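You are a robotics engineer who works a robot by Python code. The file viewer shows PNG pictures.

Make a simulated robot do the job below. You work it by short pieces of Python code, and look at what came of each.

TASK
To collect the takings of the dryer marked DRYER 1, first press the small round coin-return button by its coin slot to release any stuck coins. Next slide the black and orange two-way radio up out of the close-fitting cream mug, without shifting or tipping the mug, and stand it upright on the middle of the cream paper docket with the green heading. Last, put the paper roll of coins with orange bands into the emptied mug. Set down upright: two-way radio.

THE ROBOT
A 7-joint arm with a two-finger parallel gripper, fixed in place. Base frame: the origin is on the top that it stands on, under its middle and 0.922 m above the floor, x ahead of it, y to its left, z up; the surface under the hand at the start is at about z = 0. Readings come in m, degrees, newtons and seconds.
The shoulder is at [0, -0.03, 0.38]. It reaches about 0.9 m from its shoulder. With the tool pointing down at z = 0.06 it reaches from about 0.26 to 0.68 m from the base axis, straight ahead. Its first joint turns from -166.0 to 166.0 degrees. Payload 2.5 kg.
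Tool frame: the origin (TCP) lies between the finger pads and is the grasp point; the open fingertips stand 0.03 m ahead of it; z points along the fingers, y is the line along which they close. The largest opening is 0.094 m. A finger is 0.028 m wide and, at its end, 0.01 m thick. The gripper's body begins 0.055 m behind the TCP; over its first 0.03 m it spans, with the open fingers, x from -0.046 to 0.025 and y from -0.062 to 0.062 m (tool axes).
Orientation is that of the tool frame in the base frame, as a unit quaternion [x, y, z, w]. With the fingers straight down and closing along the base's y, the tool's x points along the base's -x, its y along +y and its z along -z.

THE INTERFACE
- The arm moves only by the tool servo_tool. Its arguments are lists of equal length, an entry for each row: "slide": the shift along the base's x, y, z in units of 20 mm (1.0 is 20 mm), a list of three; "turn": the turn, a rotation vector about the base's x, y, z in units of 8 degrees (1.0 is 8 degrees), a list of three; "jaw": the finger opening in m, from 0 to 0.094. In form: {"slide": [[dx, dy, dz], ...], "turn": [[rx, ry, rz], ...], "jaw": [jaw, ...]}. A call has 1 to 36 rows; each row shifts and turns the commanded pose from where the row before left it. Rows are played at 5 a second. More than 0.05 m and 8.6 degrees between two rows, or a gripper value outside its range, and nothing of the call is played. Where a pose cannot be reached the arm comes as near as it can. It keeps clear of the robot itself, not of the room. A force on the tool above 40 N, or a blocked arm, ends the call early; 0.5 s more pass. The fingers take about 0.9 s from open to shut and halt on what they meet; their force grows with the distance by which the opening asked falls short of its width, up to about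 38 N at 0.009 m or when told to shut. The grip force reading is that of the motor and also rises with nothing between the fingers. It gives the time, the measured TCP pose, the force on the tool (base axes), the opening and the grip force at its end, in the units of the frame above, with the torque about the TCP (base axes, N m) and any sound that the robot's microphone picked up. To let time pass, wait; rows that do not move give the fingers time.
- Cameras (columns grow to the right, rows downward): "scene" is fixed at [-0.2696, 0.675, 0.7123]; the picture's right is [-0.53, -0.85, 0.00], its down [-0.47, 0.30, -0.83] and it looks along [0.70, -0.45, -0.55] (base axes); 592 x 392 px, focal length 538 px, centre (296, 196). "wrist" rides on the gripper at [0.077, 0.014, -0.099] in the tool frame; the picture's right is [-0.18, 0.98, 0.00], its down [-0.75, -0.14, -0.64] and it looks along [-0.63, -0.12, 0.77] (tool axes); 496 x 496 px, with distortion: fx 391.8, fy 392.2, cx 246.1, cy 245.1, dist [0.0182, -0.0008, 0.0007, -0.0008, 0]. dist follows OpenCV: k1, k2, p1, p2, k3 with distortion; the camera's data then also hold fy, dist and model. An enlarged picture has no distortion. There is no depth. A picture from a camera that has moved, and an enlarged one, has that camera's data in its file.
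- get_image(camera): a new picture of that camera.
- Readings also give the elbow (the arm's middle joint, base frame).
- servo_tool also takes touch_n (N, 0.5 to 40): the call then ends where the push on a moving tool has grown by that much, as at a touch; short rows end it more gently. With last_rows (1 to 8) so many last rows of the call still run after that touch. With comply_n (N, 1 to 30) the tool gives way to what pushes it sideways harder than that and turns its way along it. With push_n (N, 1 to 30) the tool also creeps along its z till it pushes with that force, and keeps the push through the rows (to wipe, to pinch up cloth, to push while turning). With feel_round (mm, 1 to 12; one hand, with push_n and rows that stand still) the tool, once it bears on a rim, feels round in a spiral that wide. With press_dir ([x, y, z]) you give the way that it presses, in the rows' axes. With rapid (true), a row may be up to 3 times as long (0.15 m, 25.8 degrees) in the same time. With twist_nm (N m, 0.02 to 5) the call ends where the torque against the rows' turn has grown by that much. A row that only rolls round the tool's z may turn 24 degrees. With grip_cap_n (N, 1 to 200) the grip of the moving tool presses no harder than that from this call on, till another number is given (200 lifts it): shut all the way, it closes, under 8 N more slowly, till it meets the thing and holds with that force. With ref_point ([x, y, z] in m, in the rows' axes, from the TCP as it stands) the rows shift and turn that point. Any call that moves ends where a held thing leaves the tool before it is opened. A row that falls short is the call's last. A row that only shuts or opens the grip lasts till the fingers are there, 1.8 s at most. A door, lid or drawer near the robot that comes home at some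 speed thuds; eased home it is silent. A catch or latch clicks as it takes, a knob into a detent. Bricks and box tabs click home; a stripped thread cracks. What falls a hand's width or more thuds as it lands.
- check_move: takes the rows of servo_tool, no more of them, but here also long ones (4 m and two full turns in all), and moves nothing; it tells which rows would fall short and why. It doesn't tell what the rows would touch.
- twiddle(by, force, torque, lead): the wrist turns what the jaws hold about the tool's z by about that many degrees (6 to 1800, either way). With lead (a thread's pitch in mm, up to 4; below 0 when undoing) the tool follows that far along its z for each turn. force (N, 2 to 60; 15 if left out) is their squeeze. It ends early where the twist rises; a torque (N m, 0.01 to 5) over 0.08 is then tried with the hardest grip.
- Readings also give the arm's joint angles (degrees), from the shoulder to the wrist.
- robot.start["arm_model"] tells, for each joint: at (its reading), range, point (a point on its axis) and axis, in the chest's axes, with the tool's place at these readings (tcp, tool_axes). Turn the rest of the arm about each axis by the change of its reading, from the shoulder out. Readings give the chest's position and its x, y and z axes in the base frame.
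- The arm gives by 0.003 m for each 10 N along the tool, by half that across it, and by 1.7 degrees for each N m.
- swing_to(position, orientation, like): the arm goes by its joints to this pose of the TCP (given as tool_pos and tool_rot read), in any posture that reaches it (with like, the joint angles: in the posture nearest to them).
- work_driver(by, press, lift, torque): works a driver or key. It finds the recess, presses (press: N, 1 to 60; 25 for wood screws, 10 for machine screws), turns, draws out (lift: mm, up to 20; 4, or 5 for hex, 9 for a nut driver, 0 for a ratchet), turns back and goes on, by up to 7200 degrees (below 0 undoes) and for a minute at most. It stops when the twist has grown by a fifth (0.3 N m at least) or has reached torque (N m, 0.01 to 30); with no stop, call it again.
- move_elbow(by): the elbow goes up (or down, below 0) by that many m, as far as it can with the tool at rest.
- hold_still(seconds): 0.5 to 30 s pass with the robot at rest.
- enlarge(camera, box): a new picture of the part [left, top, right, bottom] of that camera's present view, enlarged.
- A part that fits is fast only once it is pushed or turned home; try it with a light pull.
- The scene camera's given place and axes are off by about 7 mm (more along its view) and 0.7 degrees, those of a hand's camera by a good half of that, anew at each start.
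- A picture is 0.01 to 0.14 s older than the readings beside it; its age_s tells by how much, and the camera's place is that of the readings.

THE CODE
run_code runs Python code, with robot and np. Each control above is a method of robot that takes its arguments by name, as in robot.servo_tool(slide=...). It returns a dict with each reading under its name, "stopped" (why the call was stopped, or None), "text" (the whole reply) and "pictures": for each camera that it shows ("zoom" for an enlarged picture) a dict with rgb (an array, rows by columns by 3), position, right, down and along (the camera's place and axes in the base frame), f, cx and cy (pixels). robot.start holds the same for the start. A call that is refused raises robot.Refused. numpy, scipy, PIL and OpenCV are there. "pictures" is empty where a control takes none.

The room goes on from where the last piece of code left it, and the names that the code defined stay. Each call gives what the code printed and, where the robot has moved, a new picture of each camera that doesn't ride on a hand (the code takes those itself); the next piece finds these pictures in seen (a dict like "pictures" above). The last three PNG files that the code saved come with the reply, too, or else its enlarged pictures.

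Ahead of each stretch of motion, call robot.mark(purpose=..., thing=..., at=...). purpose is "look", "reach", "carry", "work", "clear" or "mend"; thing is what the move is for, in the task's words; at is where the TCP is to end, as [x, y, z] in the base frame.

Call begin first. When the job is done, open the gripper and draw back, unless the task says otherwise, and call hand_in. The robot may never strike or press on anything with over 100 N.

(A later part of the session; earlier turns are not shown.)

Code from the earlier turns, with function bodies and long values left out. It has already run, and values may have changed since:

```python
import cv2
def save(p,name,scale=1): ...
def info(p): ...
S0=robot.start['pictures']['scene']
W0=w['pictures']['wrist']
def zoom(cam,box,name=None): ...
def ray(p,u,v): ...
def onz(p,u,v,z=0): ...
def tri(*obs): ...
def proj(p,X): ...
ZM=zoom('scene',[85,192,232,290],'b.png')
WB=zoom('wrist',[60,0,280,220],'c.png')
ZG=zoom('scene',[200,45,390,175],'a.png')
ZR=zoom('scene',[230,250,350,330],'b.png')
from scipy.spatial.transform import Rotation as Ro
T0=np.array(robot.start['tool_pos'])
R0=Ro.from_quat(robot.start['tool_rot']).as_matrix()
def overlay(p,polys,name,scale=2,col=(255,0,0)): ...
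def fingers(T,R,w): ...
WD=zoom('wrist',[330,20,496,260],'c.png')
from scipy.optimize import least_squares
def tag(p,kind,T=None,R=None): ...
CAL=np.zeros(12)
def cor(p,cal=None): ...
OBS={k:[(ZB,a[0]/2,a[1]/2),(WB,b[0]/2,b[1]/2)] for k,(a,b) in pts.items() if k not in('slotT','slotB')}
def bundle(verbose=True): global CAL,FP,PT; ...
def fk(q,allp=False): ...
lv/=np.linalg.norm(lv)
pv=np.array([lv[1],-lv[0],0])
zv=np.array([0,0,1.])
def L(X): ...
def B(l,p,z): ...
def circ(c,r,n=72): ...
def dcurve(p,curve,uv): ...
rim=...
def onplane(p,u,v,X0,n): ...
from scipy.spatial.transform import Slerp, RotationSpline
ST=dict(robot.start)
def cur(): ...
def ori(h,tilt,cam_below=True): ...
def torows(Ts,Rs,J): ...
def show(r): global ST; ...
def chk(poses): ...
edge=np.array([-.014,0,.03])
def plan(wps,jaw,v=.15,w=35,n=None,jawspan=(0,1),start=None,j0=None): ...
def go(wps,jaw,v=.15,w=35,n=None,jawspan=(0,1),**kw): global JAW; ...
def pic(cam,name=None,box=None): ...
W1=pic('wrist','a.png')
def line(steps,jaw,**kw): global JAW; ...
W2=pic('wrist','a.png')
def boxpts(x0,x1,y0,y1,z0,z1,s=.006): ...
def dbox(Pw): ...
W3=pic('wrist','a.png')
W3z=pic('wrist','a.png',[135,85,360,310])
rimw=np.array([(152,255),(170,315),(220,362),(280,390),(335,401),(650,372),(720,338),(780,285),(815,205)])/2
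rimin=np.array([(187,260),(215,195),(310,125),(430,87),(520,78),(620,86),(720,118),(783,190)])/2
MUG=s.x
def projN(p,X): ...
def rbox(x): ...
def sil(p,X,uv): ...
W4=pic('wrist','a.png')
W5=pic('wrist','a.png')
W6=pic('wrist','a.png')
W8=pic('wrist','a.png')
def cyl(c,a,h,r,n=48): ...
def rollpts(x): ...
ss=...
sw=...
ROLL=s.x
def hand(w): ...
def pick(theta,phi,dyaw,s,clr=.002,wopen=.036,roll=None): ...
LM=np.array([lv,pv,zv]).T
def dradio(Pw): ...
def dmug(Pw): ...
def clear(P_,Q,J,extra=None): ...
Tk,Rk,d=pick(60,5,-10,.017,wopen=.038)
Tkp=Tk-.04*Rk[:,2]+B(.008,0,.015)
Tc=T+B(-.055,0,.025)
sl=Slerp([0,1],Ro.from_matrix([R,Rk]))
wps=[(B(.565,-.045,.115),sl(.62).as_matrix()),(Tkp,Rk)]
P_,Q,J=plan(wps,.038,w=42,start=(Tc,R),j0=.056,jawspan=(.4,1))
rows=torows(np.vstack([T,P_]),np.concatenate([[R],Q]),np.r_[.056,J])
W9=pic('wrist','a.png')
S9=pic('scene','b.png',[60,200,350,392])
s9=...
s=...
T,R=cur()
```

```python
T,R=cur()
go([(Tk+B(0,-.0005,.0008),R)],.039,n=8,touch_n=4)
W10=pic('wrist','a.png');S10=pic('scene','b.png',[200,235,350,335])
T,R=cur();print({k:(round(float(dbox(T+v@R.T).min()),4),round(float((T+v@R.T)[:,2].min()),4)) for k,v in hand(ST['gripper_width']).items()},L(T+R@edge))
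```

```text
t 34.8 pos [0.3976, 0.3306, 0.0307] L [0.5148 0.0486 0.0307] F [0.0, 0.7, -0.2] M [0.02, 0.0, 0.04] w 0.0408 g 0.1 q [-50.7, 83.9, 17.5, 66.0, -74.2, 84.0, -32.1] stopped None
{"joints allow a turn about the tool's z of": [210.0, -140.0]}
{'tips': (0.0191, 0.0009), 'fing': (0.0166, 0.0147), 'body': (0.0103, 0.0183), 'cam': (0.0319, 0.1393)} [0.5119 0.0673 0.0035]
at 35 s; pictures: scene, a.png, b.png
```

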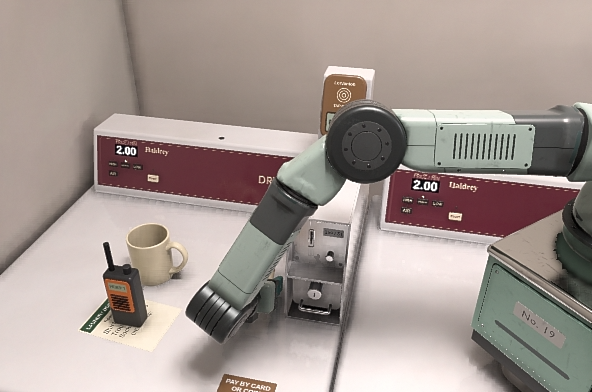

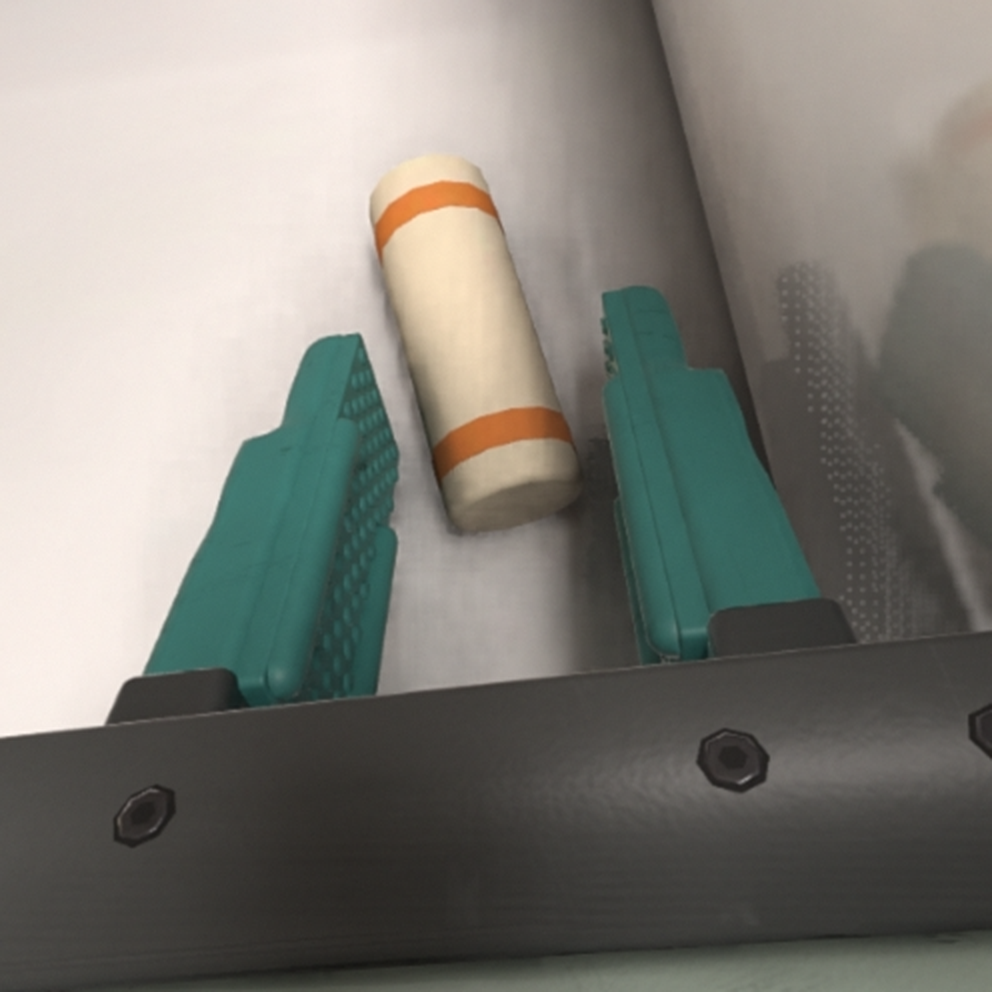

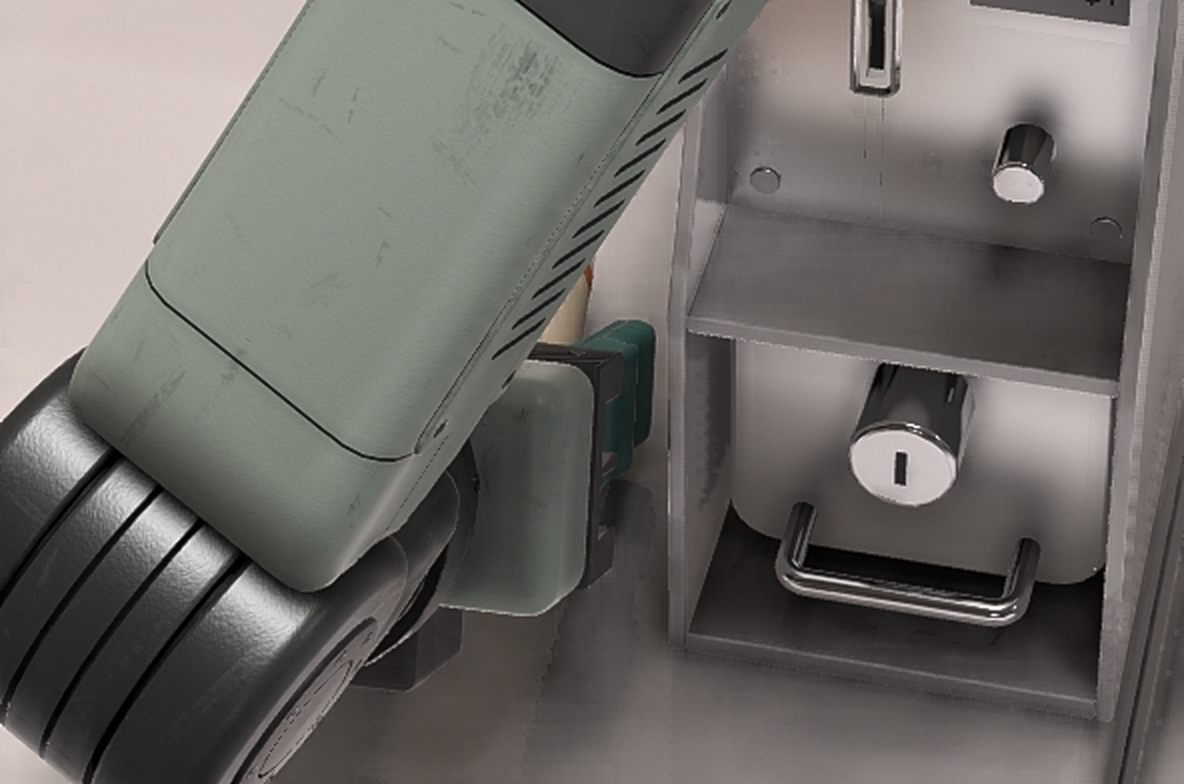

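```python
line([np.zeros(3)]*2,0,grip_cap_n=36)
W11=pic('wrist','a.png');TK,RK=cur()
```

```text
t 35.8 pos [0.3976, 0.3308, 0.0304] L [0.5149 0.0485 0.0304] F [-0.2, 0.0, 0.6] M [0.0, -0.01, 0.0] w 0.0245 g 37.7 q [-50.7, 84.1, 17.5, 65.5, -74.0, 84.2, -32.8] stopped None
{'mean force': [0.07, 0.24, -0.04], "joints allow a turn about the tool's z of": [210.0, -140.0]}
at 36 s; pictures: scene, a.png
```

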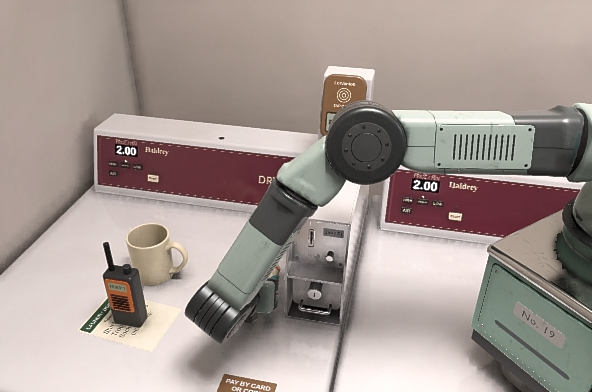

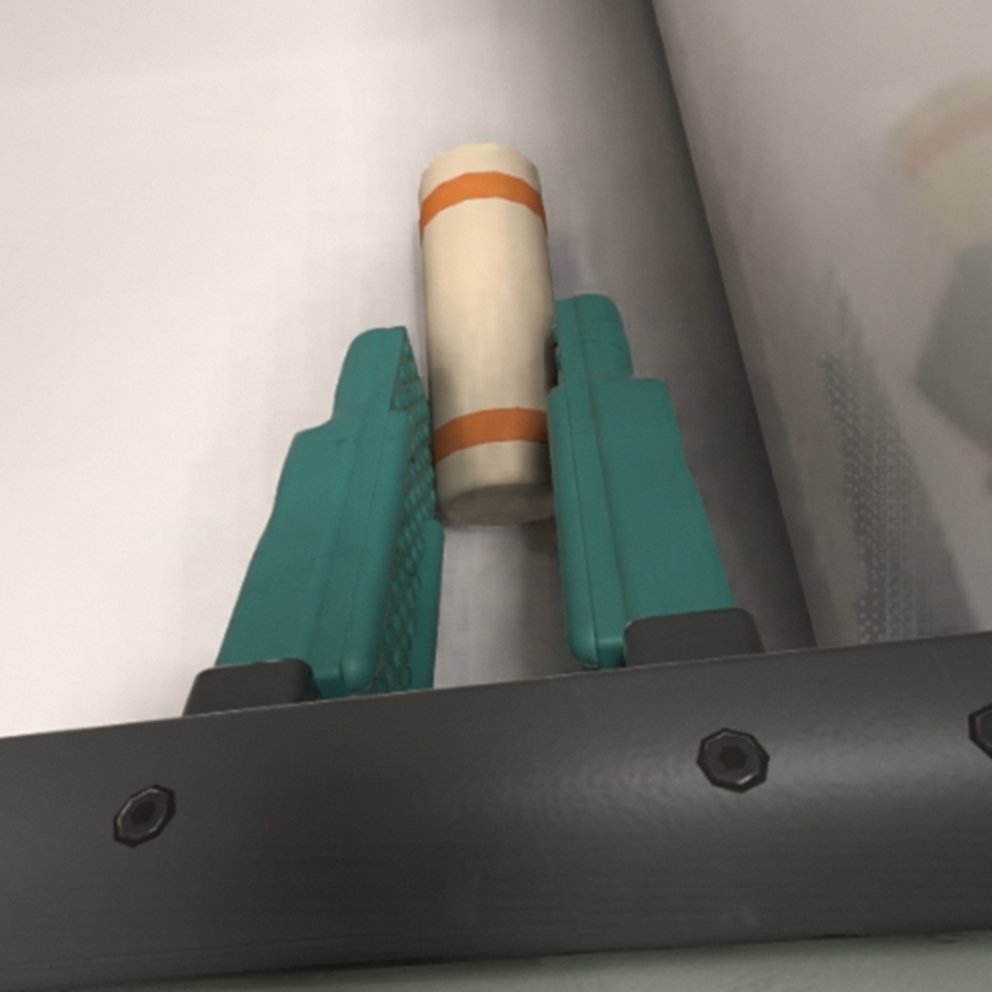

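```python
s11=np.array([(419,190),(423,270),(429,370),(433,450),(442,515),(480,524),(520,523),(551,290),(546,215),(537,168),(515,149),(485,143),(455,147),(428,166)])/2
s=least_squares(lambda x:sil(cor(W11),rollpts([x[0],x[1],.0135,x[2],x[3],x[4]]),s11),[.512,.084,0,.035,.0125],x_scale=[.01,.01,.3,.01,.01]);print(s.x,s.fun.round(1))
rc=RK.T@(B(s.x[0],s.x[1],.0135)-TK);ra=RK.T@(np.cos(s.x[2])*pv+np.sin(s.x[2])*lv);print(rc,ra)
rc[1]=0;ra[1]=0;ra/=np.linalg.norm(ra)
def rollcloud(rc,ra): return np.vstack([cyl(rc,ra,h,.0125,24) for h in(.0355,.027,.018,.009,.002)])
RP=rollcloud(rc,ra)
def deepest(al,c,wop=.030,RP=None):
    R=ori(lv,al);H=np.vstack(list(hand(wop).values())[:3]+[RP])@R.T;best=None
    for l in np.arange(.72,.75,.001):
        z=.125
        while z>.06 and dmug(B(l,.0632,z-.001)+H).min()>c and (z-.001+(RP@R.T)[:,2].min())>.006: z-=.001
        if best is None or z<best[1]: best=(l,z)
    T=B(best[0],.0632,best[1]);return T,R,(T+RP@R.T)[:,2].min()
for al in(14,17,20,23,26,30):
    for c in(.002,.0035):
        T,R,zb=deepest(al,c,RP=RP);print(al,c,L(T),'roll bottom',round(zb,4),L(T+R@(rc+.0355*ra)))
    chk([(TK+B(.02,-.02,.06),RK),(B(.62,.03,.17),Ro.from_matrix([RK,R]).mean().as_matrix()),(T+B(0,0,.10),R),(T,R)])
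```

```text
[ 0.5101  0.0839 -0.0432  0.0354  0.0126] [ 0.3  0.2 -0.4 -0.5  0.7 -0.4 -0.1 -0.9  0.9  0.2 -0.  -0.3  0.2  0. ]
[0.003  0.0021 0.0394] [0.5022 0.0124 0.8647]
14 0.002 [0.738  0.0632 0.083 ] roll bottom 0.0068 [0.7347 0.0632 0.01  ]
14 0.0035 [0.736  0.0632 0.101 ] roll bottom 0.0248 [0.7327 0.0632 0.028 ]
would fall short: row 3, 4 (row 3: the arm is stretched; short by 0.069 m and 30.0 degrees; no clear posture reaches the last pose from here; it does with the tool turned by [21.0, -21.0, 0.0] degrees about the base axes)
17 0.002 [0.737  0.0632 0.089 ] roll bottom 0.0133 [0.7375 0.0632 0.0159]
17 0.0035 [0.735  0.0632 0.102 ] roll bottom 0.0263 [0.7355 0.0632 0.0289]
would fall short: row 4 (row 4: the arm is stretched; short by 0.03 m and 0.0 degrees; no clear posture reaches the last pose from here; it does with the tool turned by [21.0, -21.0, 0.0] degrees about the base axes)
20 0.002 [0.736  0.0632 0.093 ] roll bottom 0.018 [0.7403 0.0632 0.02  ]
20 0.0035 [0.734  0.0632 0.103 ] roll bottom 0.028 [0.7383 0.0632 0.03  ]
every row is in reach
23 0.002 [0.735  0.0632 0.096 ] roll bottom 0.0219 [0.7432 0.0632 0.0233]
23 0.0035 [0.731  0.0632 0.105 ] roll bottom 0.0309 [0.7392 0.0632 0.0323]
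every row is in reach
26 0.002 [0.734  0.0632 0.098 ] roll bottom 0.025 [0.746  0.0632 0.0259]
26 0.0035 [0.729  0.0632 0.106 ] roll bottom 0.033 [0.741  0.0632 0.0339]
every row is in reach
30 0.002 [0.733  0.0632 0.101 ] roll bottom 0.0299 [0.75   0.0632 0.0299]
30 0.0035 [0.728  0.0632 0.107 ] roll bottom 0.0359 [0.745  0.0632 0.0359]
every row is in reach
at 36 s; pictures: scene
```

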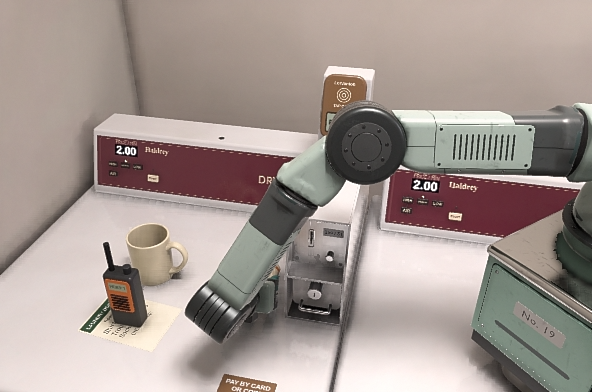

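```python
Tm,Rm,zb=deepest(21.5,.002,.028,RP);print(L(Tm),zb)
robot.mark(purpose='carry',thing='paper roll of coins',at=Tm.tolist())
go([(TK+B(.016,-.004,.04),RK)],0,n=5)
W12=pic('wrist','a.png');T,R=cur()
print(sil(cor(W12),T+cyl(rc+[0,.0021,0],ra,.0354,.0126)@R.T,s11).round(1))
sl=Slerp([0,1],Ro.from_matrix([R,Rm]))
Ta=Tm+B(-.004,0,.098)
wps=[(B(.60,.05,.15),sl(.5).as_matrix()),(B(.685,.061,.196),sl(.88).as_matrix()),(Ta,Rm)]
P_,Q,J=plan(wps,0,w=36);clear(P_,Q,J+.0245,RP);print(robot.check_move(**torows(P_,Q,J))['text'])
```

```text
[0.736  0.0632 0.089 ] 0.014435218453623389
t 37.2 pos [0.4053, 0.345, 0.0712] L [0.5304 0.0439 0.0712] F [0.3, 0.8, -2.2] M [0.07, 0.05, 0.01] w 0.0245 g 38.2 q [-50.9, 80.2, 17.7, 65.4, -72.7, 86.2, -36.1] stopped None
{"joints allow a turn about the tool's z of": [270.0, -130.0]}
[ 0.2 -1.5 -1.3 -0.8 -3.2 -7.2 -6.6  1.3  3.6  6.3  8.   7.8  7.5  4.7]
[0.5311 0.044  0.0724] jaw 0.025 box 0.028 radio 0.111 mug 0.094 table 0.042
[0.533 0.044 0.076] jaw 0.025 box 0.030 radio 0.109 mug 0.093 table 0.044
[0.5363 0.0442 0.0817] jaw 0.025 box 0.033 radio 0.103 mug 0.091 table 0.048
[0.541  0.0445 0.0891] jaw 0.025 box 0.038 radio 0.095 mug 0.088 table 0.052
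[0.5471 0.0449 0.0976] jaw 0.025 box 0.044 radio 0.089 mug 0.085 table 0.056
[0.5545 0.0455 0.1068] jaw 0.025 box 0.051 radio 0.087 mug 0.077 table 0.061
[0.5626 0.0463 0.116 ] jaw 0.025 box 0.059 radio 0.087 mug 0.071 table 0.066
[0.5713 0.0471 0.125 ] jaw 0.025 box 0.065 radio 0.084 mug 0.067 table 0.070
[0.5805 0.048  0.1336] jaw 0.025 box 0.070 radio 0.085 mug 0.059 table 0.075
[0.5901 0.049  0.1419] jaw 0.025 box 0.075 radio 0.089 mug 0.054 table 0.080
[0.6  0.05 0.15] jaw 0.025 box 0.080 radio 0.093 mug 0.050 table 0.084
[0.6103 0.0513 0.1586] jaw 0.025 box 0.085 radio 0.097 mug 0.051 table 0.090
[0.6213 0.0529 0.1679] jaw 0.025 box 0.092 radio 0.102 mug 0.044 table 0.097
[0.6331 0.0548 0.1771] jaw 0.025 box 0.099 radio 0.100 mug 0.036 table 0.104
[0.646  0.0567 0.1853] jaw 0.025 box 0.106 radio 0.093 mug 0.028 table 0.111
[0.6602 0.0586 0.1917] jaw 0.025 box 0.112 radio 0.089 mug 0.027 table 0.116
[0.6752 0.0602 0.1954] jaw 0.025 box 0.117 radio 0.088 mug 0.030 table 0.119
[0.6905 0.0614 0.1958] jaw 0.025 box 0.122 radio 0.090 mug 0.024 table 0.120
[0.7066 0.0622 0.1933] jaw 0.025 box 0.126 radio 0.089 mug 0.025 table 0.118
[0.7203 0.0628 0.1902] jaw 0.025 box 0.131 radio 0.088 mug 0.027 table 0.115
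[0.729  0.0631 0.1878] jaw 0.025 box 0.136 radio 0.087 mug 0.032 table 0.113
[0.732  0.0632 0.187 ] jaw 0.025 box 0.137 radio 0.086 mug 0.030 table 0.112
every row is in reach
at 37 s; pictures: scene, a.png
```

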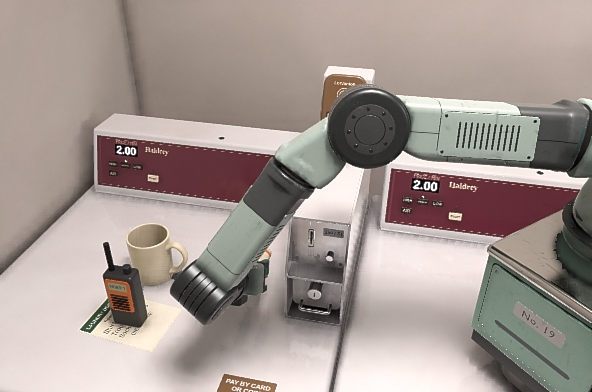

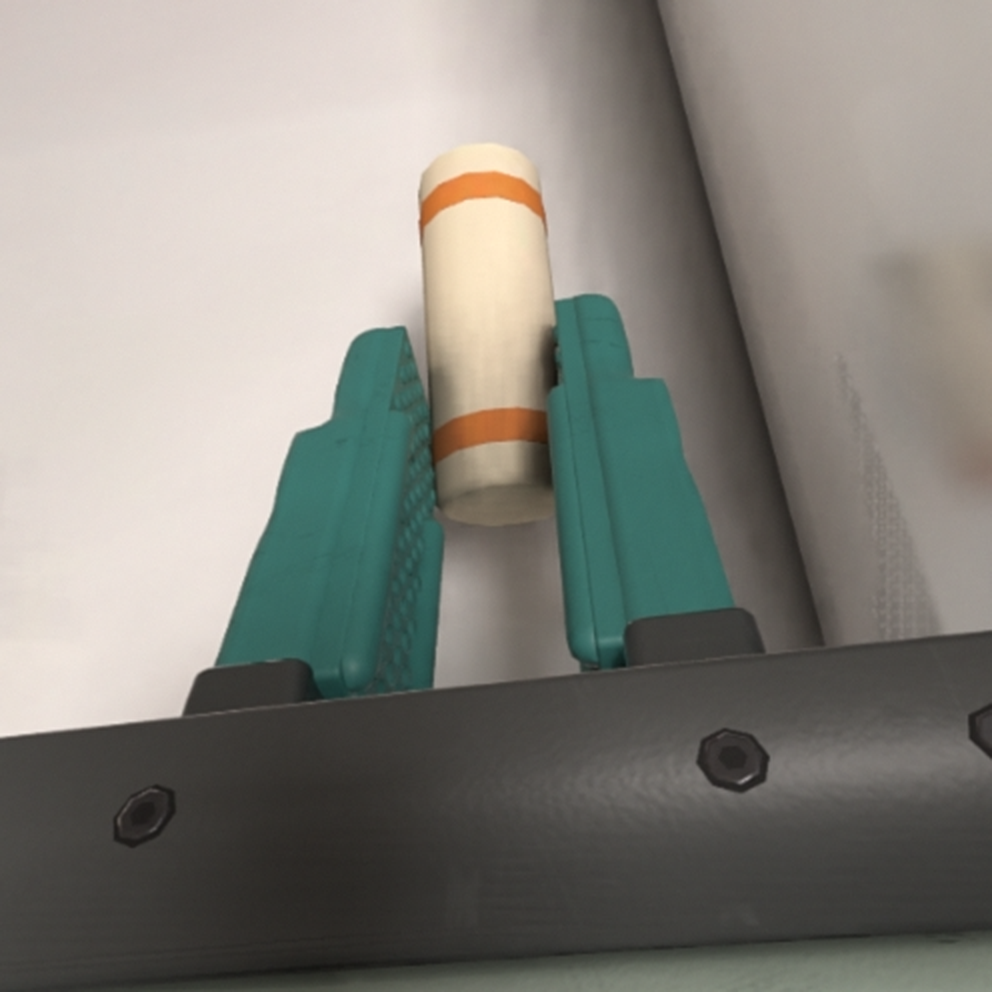

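```python
def camM(p): return np.array([p['right'],p['down'],p['along']]).T
Mc=R0.T@camM(W0);tc=R0.T@(W0['position']-T0);print(tc)
def toolof(p):
    R=camM(p)@Mc.T;return p['position']-R@tc,R
for n_,p in dict(W1=W1,W2=W2,W3=W3,W3z=W3z,W4=W4,W5=W5,W6=W6,W8=W8,W9=W9,W10=W10,W11=W11,W12=W12).items():
    T_,R_=toolof(p);print(n_,L(T_-p['T']),np.degrees(Ro.from_matrix(R_@p['R'].T).magnitude()).round(2))
r=robot.get_image(camera='wrist');print(r.keys());print(r['text'])
```

```text
[ 0.0784  0.0144 -0.099 ]
W1 [-0.0002  0.0001  0.0011] 0.14
W2 [-0.0008  0.001   0.002 ] 0.01
W3 [ 0.001  -0.0002 -0.0003] 0.23
W3z [ 0.001  -0.0002 -0.0003] 0.23
W4 [-0.0002  0.0001  0.0008] 0.21
W5 [0.0002 0.0007 0.001 ] 0.08
W6 [ 0.0008 -0.0011 -0.0003] 0.19
W8 [-0.0008  0.0009  0.0015] 0.11
W9 [-0.0019 -0.0005 -0.0015] 0.13
W10 [-0.002  -0.0004  0.0007] 0.1
W11 [-0.0019 -0.0019 -0.0008] 0.13
W12 [-0.0024  0.0001  0.0009] 0.06
dict_keys(['stopped', 'text', 'taken', 'pictures'])
taken
at 37 s; pictures: none, as the robot has not moved
```

```python
WS=[W0,W1,W2,W3,W4,W5,W6,W8,W9,W10,W11,W12]
tc=np.mean([p['R'].T@(p['position']-p['T']) for p in WS],0);Mc=Ro.from_matrix([p['R'].T@camM(p) for p in WS]).mean().as_matrix();print(tc)
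for p in WS+[WB,WD,W3z]: p['T'],p['R']=toolof(p)
ZG['T'],ZG['R']=W0['T'],W0['R']
OBS['dk4']+=[(W4,708/2,66/2),(W8,299/2,198/2)];OBS['dk3']+=[(W8,641/2,159/2)];OBS['dkg']+=[(W8,282/2,139/2)];OBS['knobT']+=[(W4,485/2,515/2)];OBS['air']+=[(W4,43/2,534/2),(W6,57/2,327/2)]
bundle(False);print(CAL,FP)
cZM=cor(ZM);cW=cor(W3z)
rim2=np.vstack([rim,np.array([(365,305),(398,284),(612,259)])/2])
s=least_squares(lambda x:np.r_[dcurve(cZM,circ(x[:3],x[3]),rim2),dcurve(cW,circ(x[:3],x[3]),rimw),.3*dcurve(cW,circ(x[:3]+[0,0,.0015],x[4]),rimin)],MUG,x_scale=.01)
MUG=s.x;print(MUG,L(MUG[:3]))
m=L(MUG[:3]);dm=B(m[0]-.7373,m[1]-.0632,0);assert np.linalg.norm(dm)<.004
go([(t+dm,r_) for t,r_ in wps],0,w=36)
W13=pic('wrist','a.png');S13=pic('scene','b.png',[60,150,270,290]);T,R=toolof(W13);print(L(T),np.degrees(Ro.from_matrix(R@Rm.T).as_rotvec()))
```

```text
[ 0.0777  0.0149 -0.0993]
[-0.009   0.0066  0.0083  0.0149  0.0073 -0.0052  0.0001 -0.0024  0.0045
  0.0026 -0.0026 -0.0094] [0.0013 0.0141 0.0305 0.0004]
[0.5646 0.4772 0.094  0.04   0.0373] [0.7365 0.0636 0.094 ]
t 42.1 pos [0.559, 0.4734, 0.1867] L [0.7299 0.0623 0.1867] F [-1.1, -0.5, -2.2] M [-0.01, 0.02, -0.02] w 0.0245 g 37.6 q [-31.2, 75.9, 36.7, 37.5, -41.2, 52.4, 10.2] stopped None
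{"joints allow a turn about the tool's z of": [170.0, -180.0]}
[0.7306 0.0626 0.1872] [ 0.0365 -0.2467  0.0581]
at 42 s; pictures: scene, a.png, b.png
```

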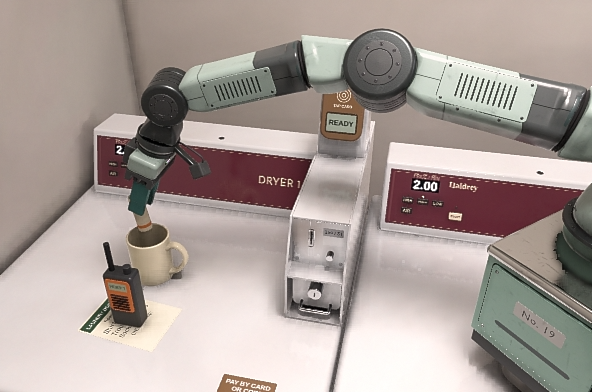

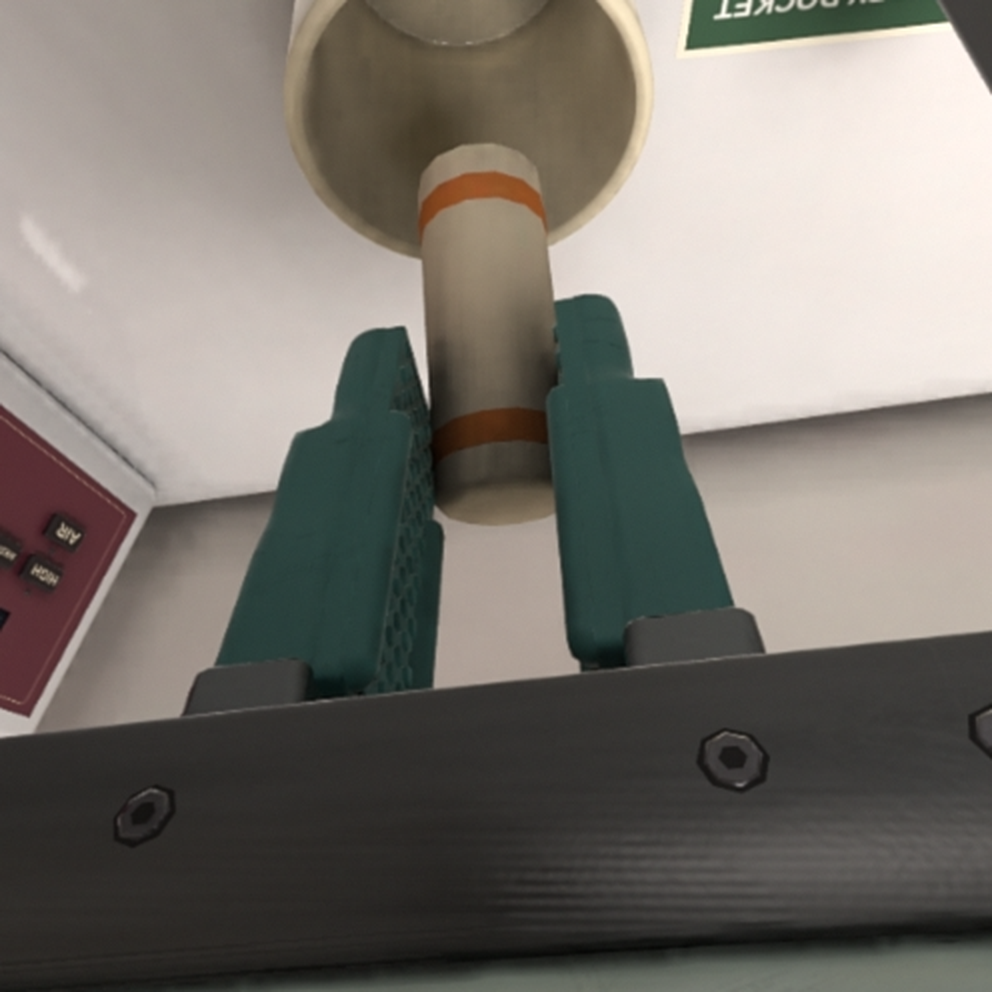

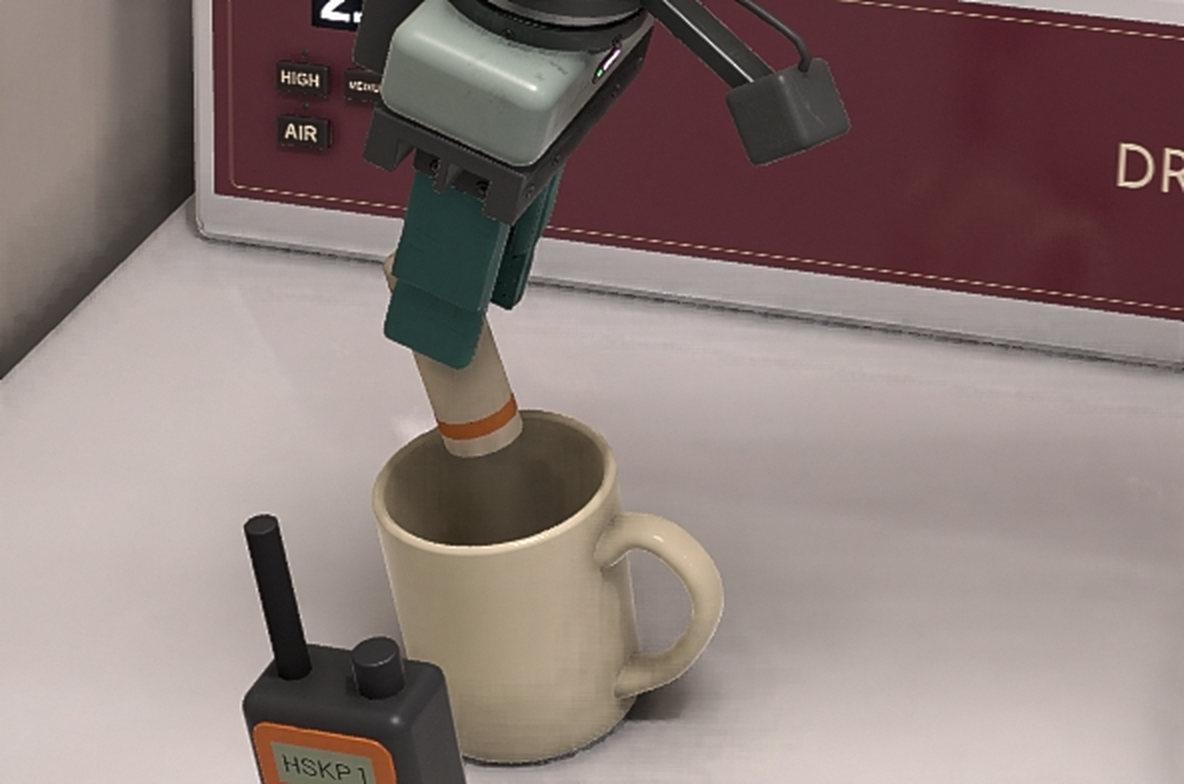

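```python
c=cor(W13)
r13=np.array([(285,100),(293,150),(320,198),(365,238),(415,258),(555,243),(600,213),(638,160),(654,100),(645,40),(292,50)])/2
s=least_squares(lambda x:dcurve(c,circ([x[0],x[1],MUG[2]],x[2]),r13),[MUG[0],MUG[1],.04],x_scale=.01);print('rim',L(np.r_[s.x[:2],0]),s.x[2],s.fun.round(1))
print('floor',[np.linalg.norm(onz(c,u/2,v/2,.007)[:2]-s.x[:2]).round(4) for u,v in[(368,3),(405,33),(460,46),(515,32),(546,3)]])
print('tower',L(onz(cor(S0),322,158,.196)),L(onz(cor(S0),363,160,.196)),'elbow',L(np.array(ST['elbow'])))
assert np.linalg.norm(s.x[:2]-MUG[:2])<.003
Tf=Tm+dm;Tmid=Tf+B(-.003,0,.02);Tn=toolof(W13)[0];T,R=cur()
go([(T+Tmid-Tn,R)],0,n=9)
W14=pic('wrist','a.png');S14=pic('scene','b.png',[85,192,232,290]);T,R=toolof(W14);print(L(T),L(Tf),np.degrees(Ro.from_matrix(R@Rm.T).as_rotvec()),L(np.array(ST['elbow'])))
```

```text
rim [0.7371 0.0629 0.    ] 0.039810843478860825 [0.4 0.  0.1 0.7 0.2 0.4 0.1 0.5 0.1 0.4 0. ]
floor [np.float64(0.0344), np.float64(0.0348), np.float64(0.0349), np.float64(0.0353), np.float64(0.0344)]
tower [0.4427 0.2519 0.196 ] [0.3635 0.2622 0.196 ] elbow [0.3361 0.0862 0.441 ]
t 44.3 pos [0.5609, 0.4734, 0.1079] L [0.7312 0.0637 0.1079] F [-0.3, 0.0, -1.3] M [-0.04, 0.04, -0.02] w 0.0245 g 38.0 q [-32.9, 84.4, 35.1, 32.0, -41.1, 48.1, 8.5] stopped None
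{"joints allow a turn about the tool's z of": [170.0, -180.0]}
[0.7321 0.0638 0.1086] [0.7352 0.0636 0.089 ] [-0.0336 -0.1293  0.0432] [0.3384 0.0783 0.3842]
at 44 s; pictures: scene, a.png, b.png
```

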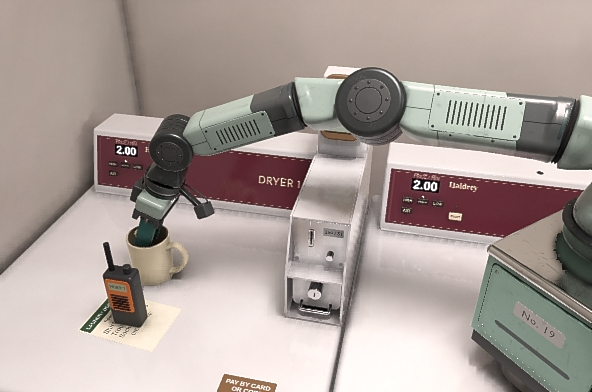

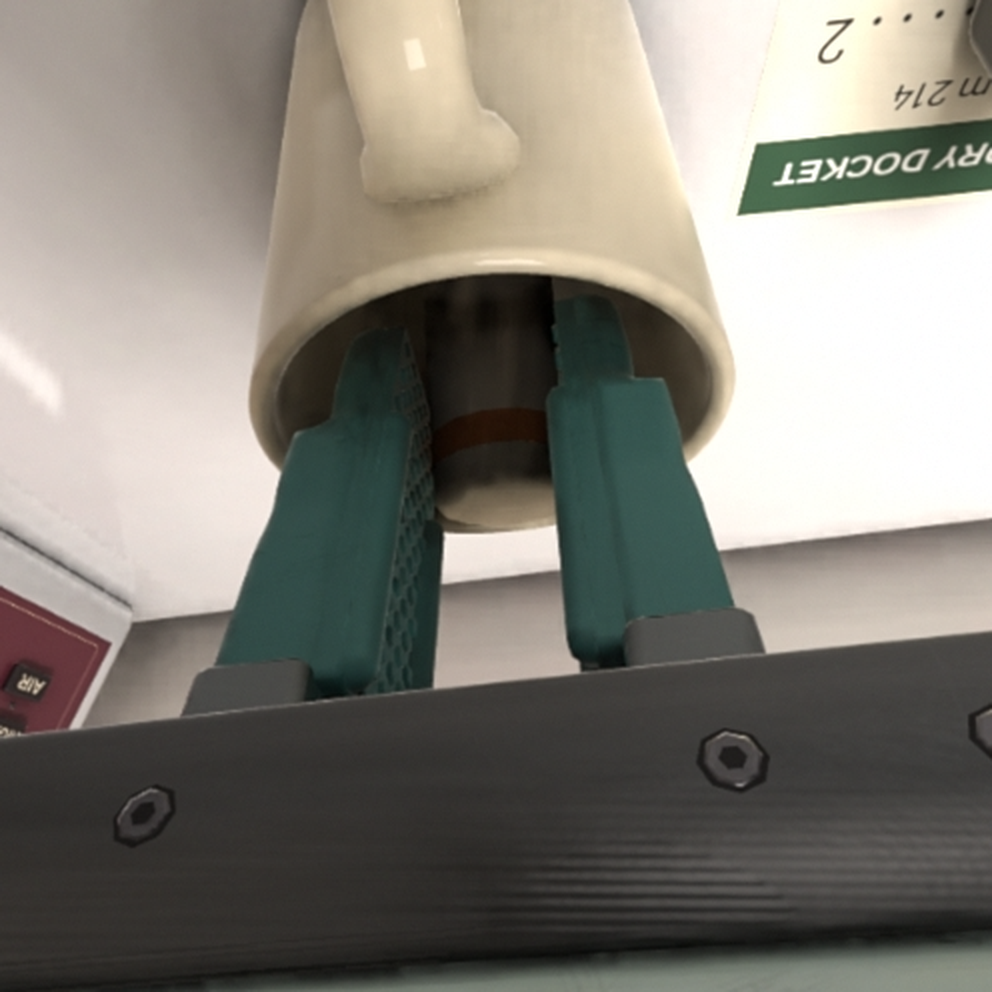

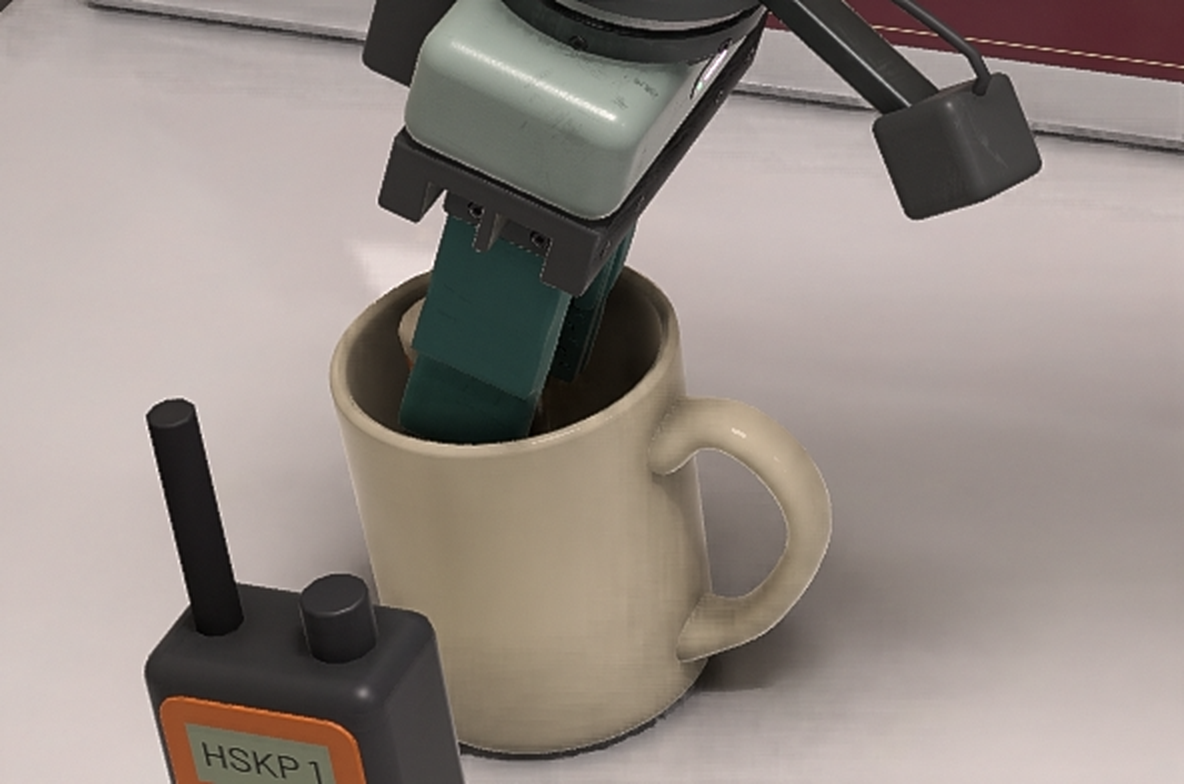

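```python
dv=Tf+B(.0005,-.0002,-.001)-T
line([dv*f for f in(.2,.22,.2,.16,.12,.1)],0,touch_n=2.0)
W15=pic('wrist','a.png');S15=pic('scene','b.png',[85,192,232,290]);T,R=toolof(W15);print(L(T))
Tq,Rq=toolof(W12)
s=least_squares(lambda x:sil(cor(W12),Tq+cyl(np.array([x[0],x[1],x[2]]),ra,.0352,.0126)@Rq.T,s11),rc,x_scale=.01);print(s.x,s.fun.round(1));RP=rollcloud(s.x,ra)
print('roll bottom',(T+RP@R.T)[:,2].min(),{k:round(float(dmug(T+v@R.T).min()),4) for k,v in hand(.028).items()})
```

```text
t 45.8 pos [0.5632, 0.4746, 0.0885] L [0.7337 0.0644 0.0885] F [0.0, 0.7, -2.3] M [-0.05, 0.0, 0.0] w 0.0245 g 38.5 q [-34.4, 88.4, 35.4, 26.2, -40.5, 48.9, 6.3] stopped None
{"joints allow a turn about the tool's z of": [170.0, -180.0]}
[0.7356 0.0633 0.0887]
[0.0051 0.0008 0.0403] [-0.6 -0.2 -0.   0.5  1.3 -0.6 -0.4 -1.3  1.1  0.6  0.2 -0.2  0.2 -0.4]
roll bottom 0.012467628087870858 {'tips': 0.0021, 'fing': 0.002, 'body': 0.0355, 'cam': 0.0617}
at 46 s; pictures: scene, a.png, b.png
```

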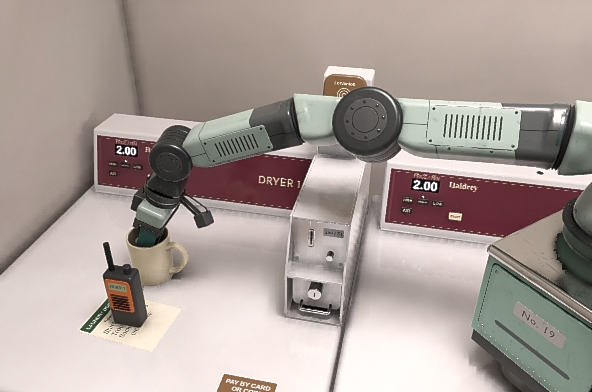

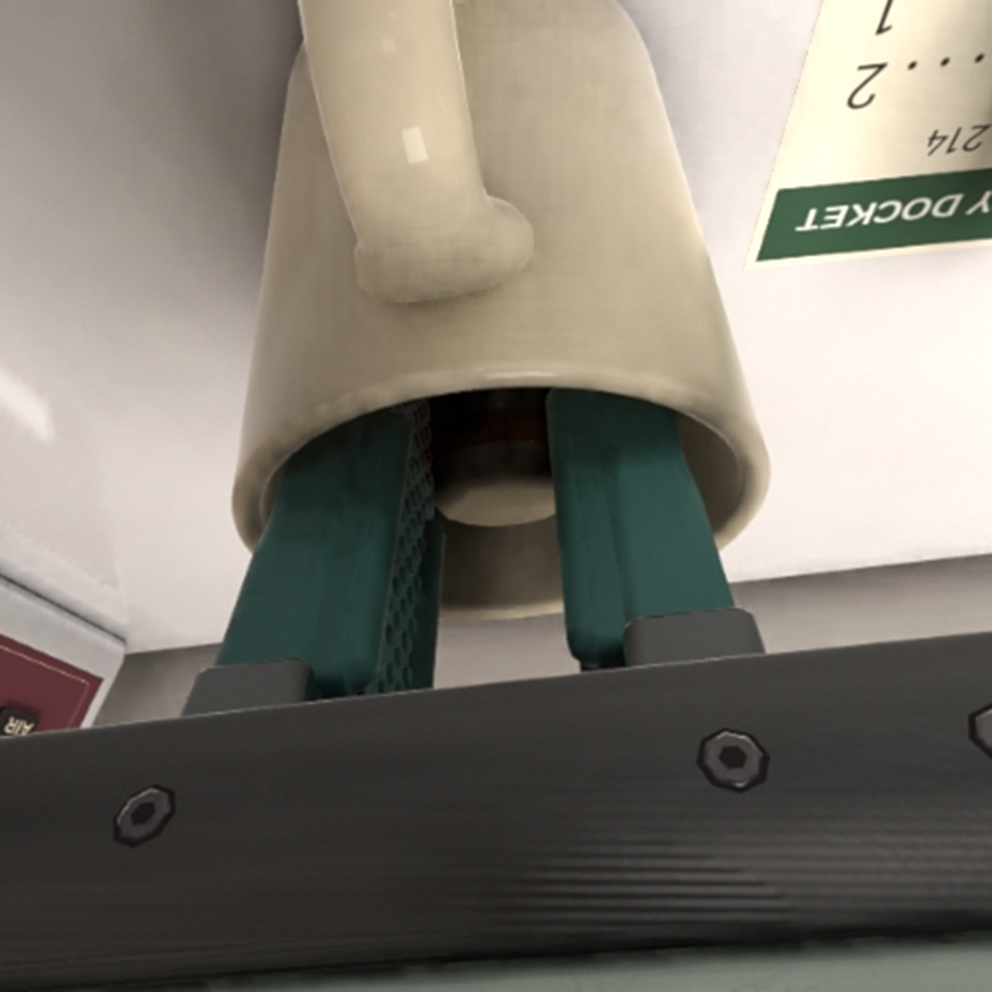

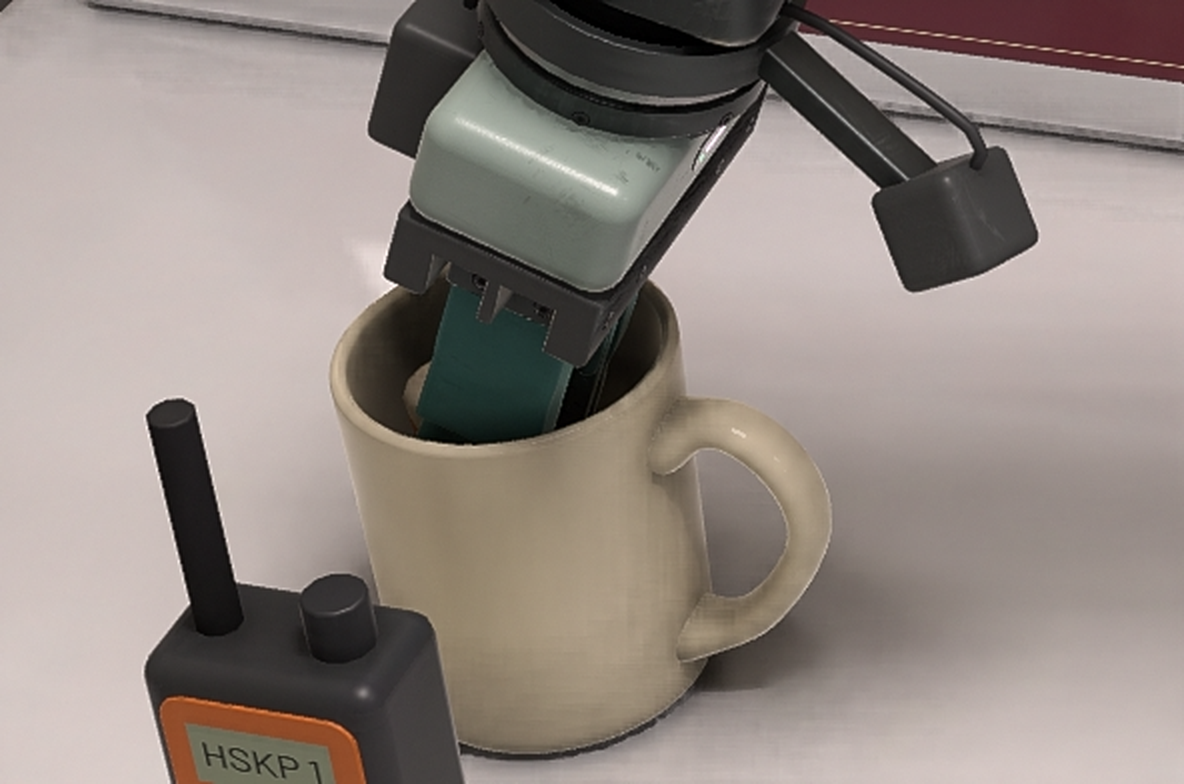

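```python
Tend=B(.70,.0635,.235)
robot.mark(purpose='clear',thing='paper roll of coins',at=Tend.tolist())
line([np.zeros(3)]*2,.0282)
W16=pic('wrist','a.png');S16=pic('scene','b.png',[85,192,232,290])
```

```text
t 46.6 pos [0.5637, 0.4763, 0.0885] L [0.7352 0.0636 0.0885] F [1.2, 0.9, -0.2] M [0.01, 0.04, -0.02] w 0.0285 g 0.0 q [-34.8, 89.0, 35.6, 24.7, -40.3, 49.5, 5.8] stopped None
{'mean force': [0.24, -0.05, -0.88], "joints allow a turn about the tool's z of": [170.0, -180.0]}
at 47 s; pictures: scene, a.png, b.png
```

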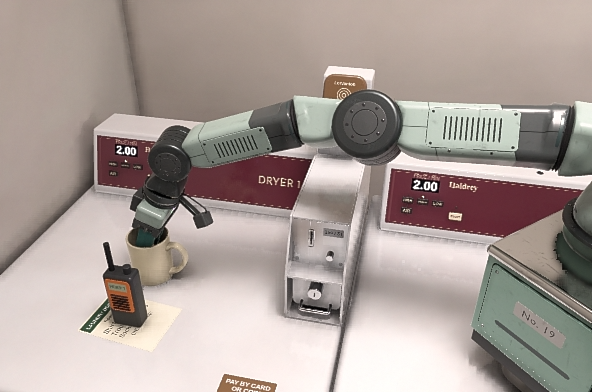

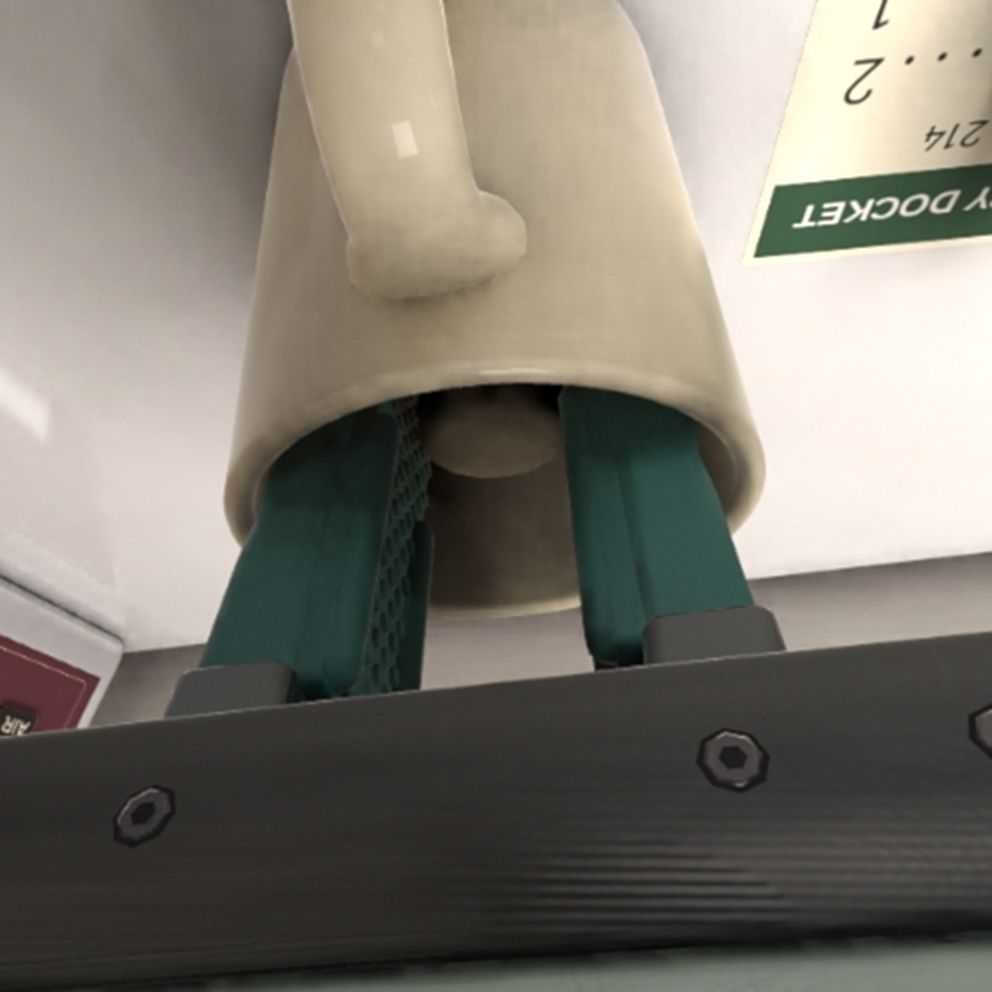

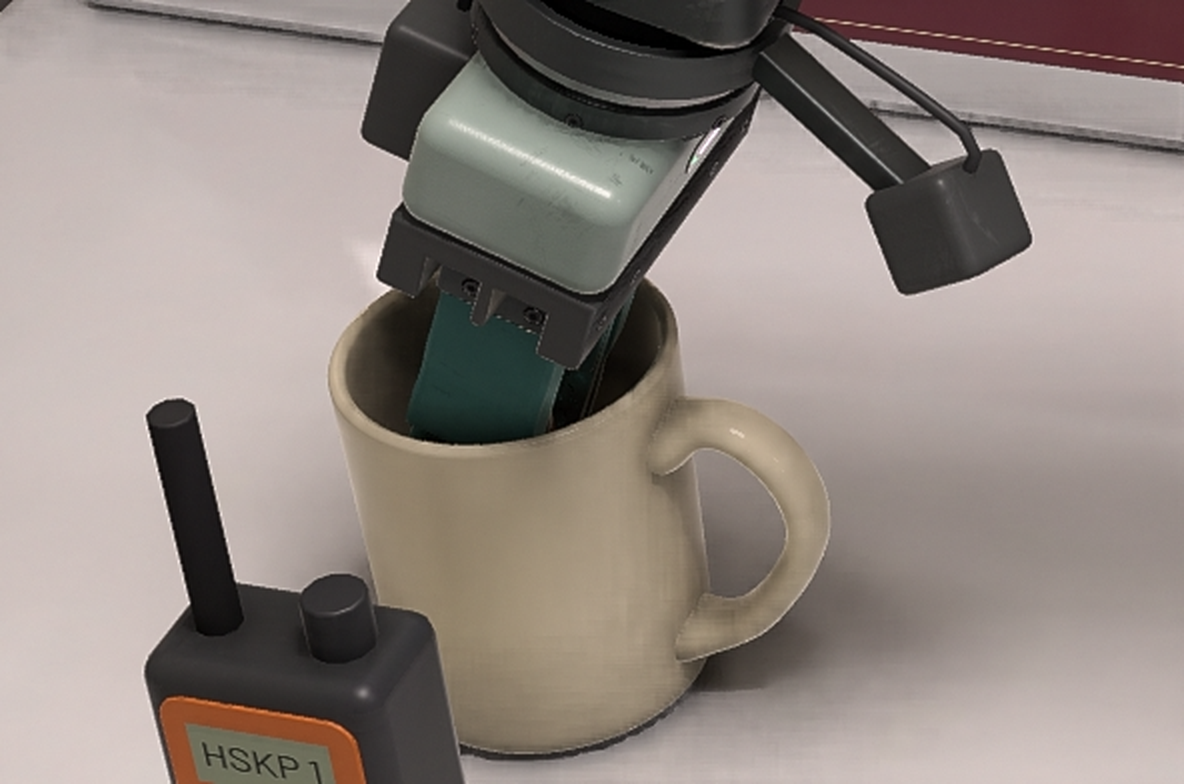

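```python
T,R=cur()
wps=[(T+B(-.005,0,.02),R),(T+B(-.010,0,.06),R),(B(.715,.0635,.25),R)]
P_,Q,J=plan(wps,.094,n=13)
J=np.array([.0282+(.094-.0282)*np.clip((t[2]-.165)/.06,0,1) for t in P_[1:]])
show(robot.servo_tool(**torows(P_,Q,J)));JAW=.094
W17=pic('wrist','a.png');S17=pic('scene','b.png',[85,192,232,290]);S18=pic('scene','c.png',[40,215,250,357])
a=cv2.cvtColor(ZM['rgb'],cv2.COLOR_RGB2GRAY).astype(np.float32)[130:350,290:430];b=cv2.cvtColor(S17['rgb'],cv2.COLOR_RGB2GRAY).astype(np.float32)[130:350,290:430]
print('mug shift px (0.5 mm each)',cv2.phaseCorrelate(a,b,cv2.createHanningWindow(a.shape[::-1],cv2.CV_32F)))
```

```text
t 49.5 pos [0.5493, 0.4611, 0.2508] L [0.7143 0.0641 0.2508] F [-0.2, -0.5, 0.0] M [0.02, 0.02, 0.0] w 0.0937 g 0.0 q [-28.9, 67.6, 37.4, 44.9, -40.3, 54.8, 12.0] stopped None
{"joints allow a turn about the tool's z of": [180.0, -190.0]}
mug shift px (0.5 mm each) ((1.8261456424509674, 0.4312437591399316), 0.8625135379367405)
at 50 s; pictures: scene, a.png, b.png, c.png
```

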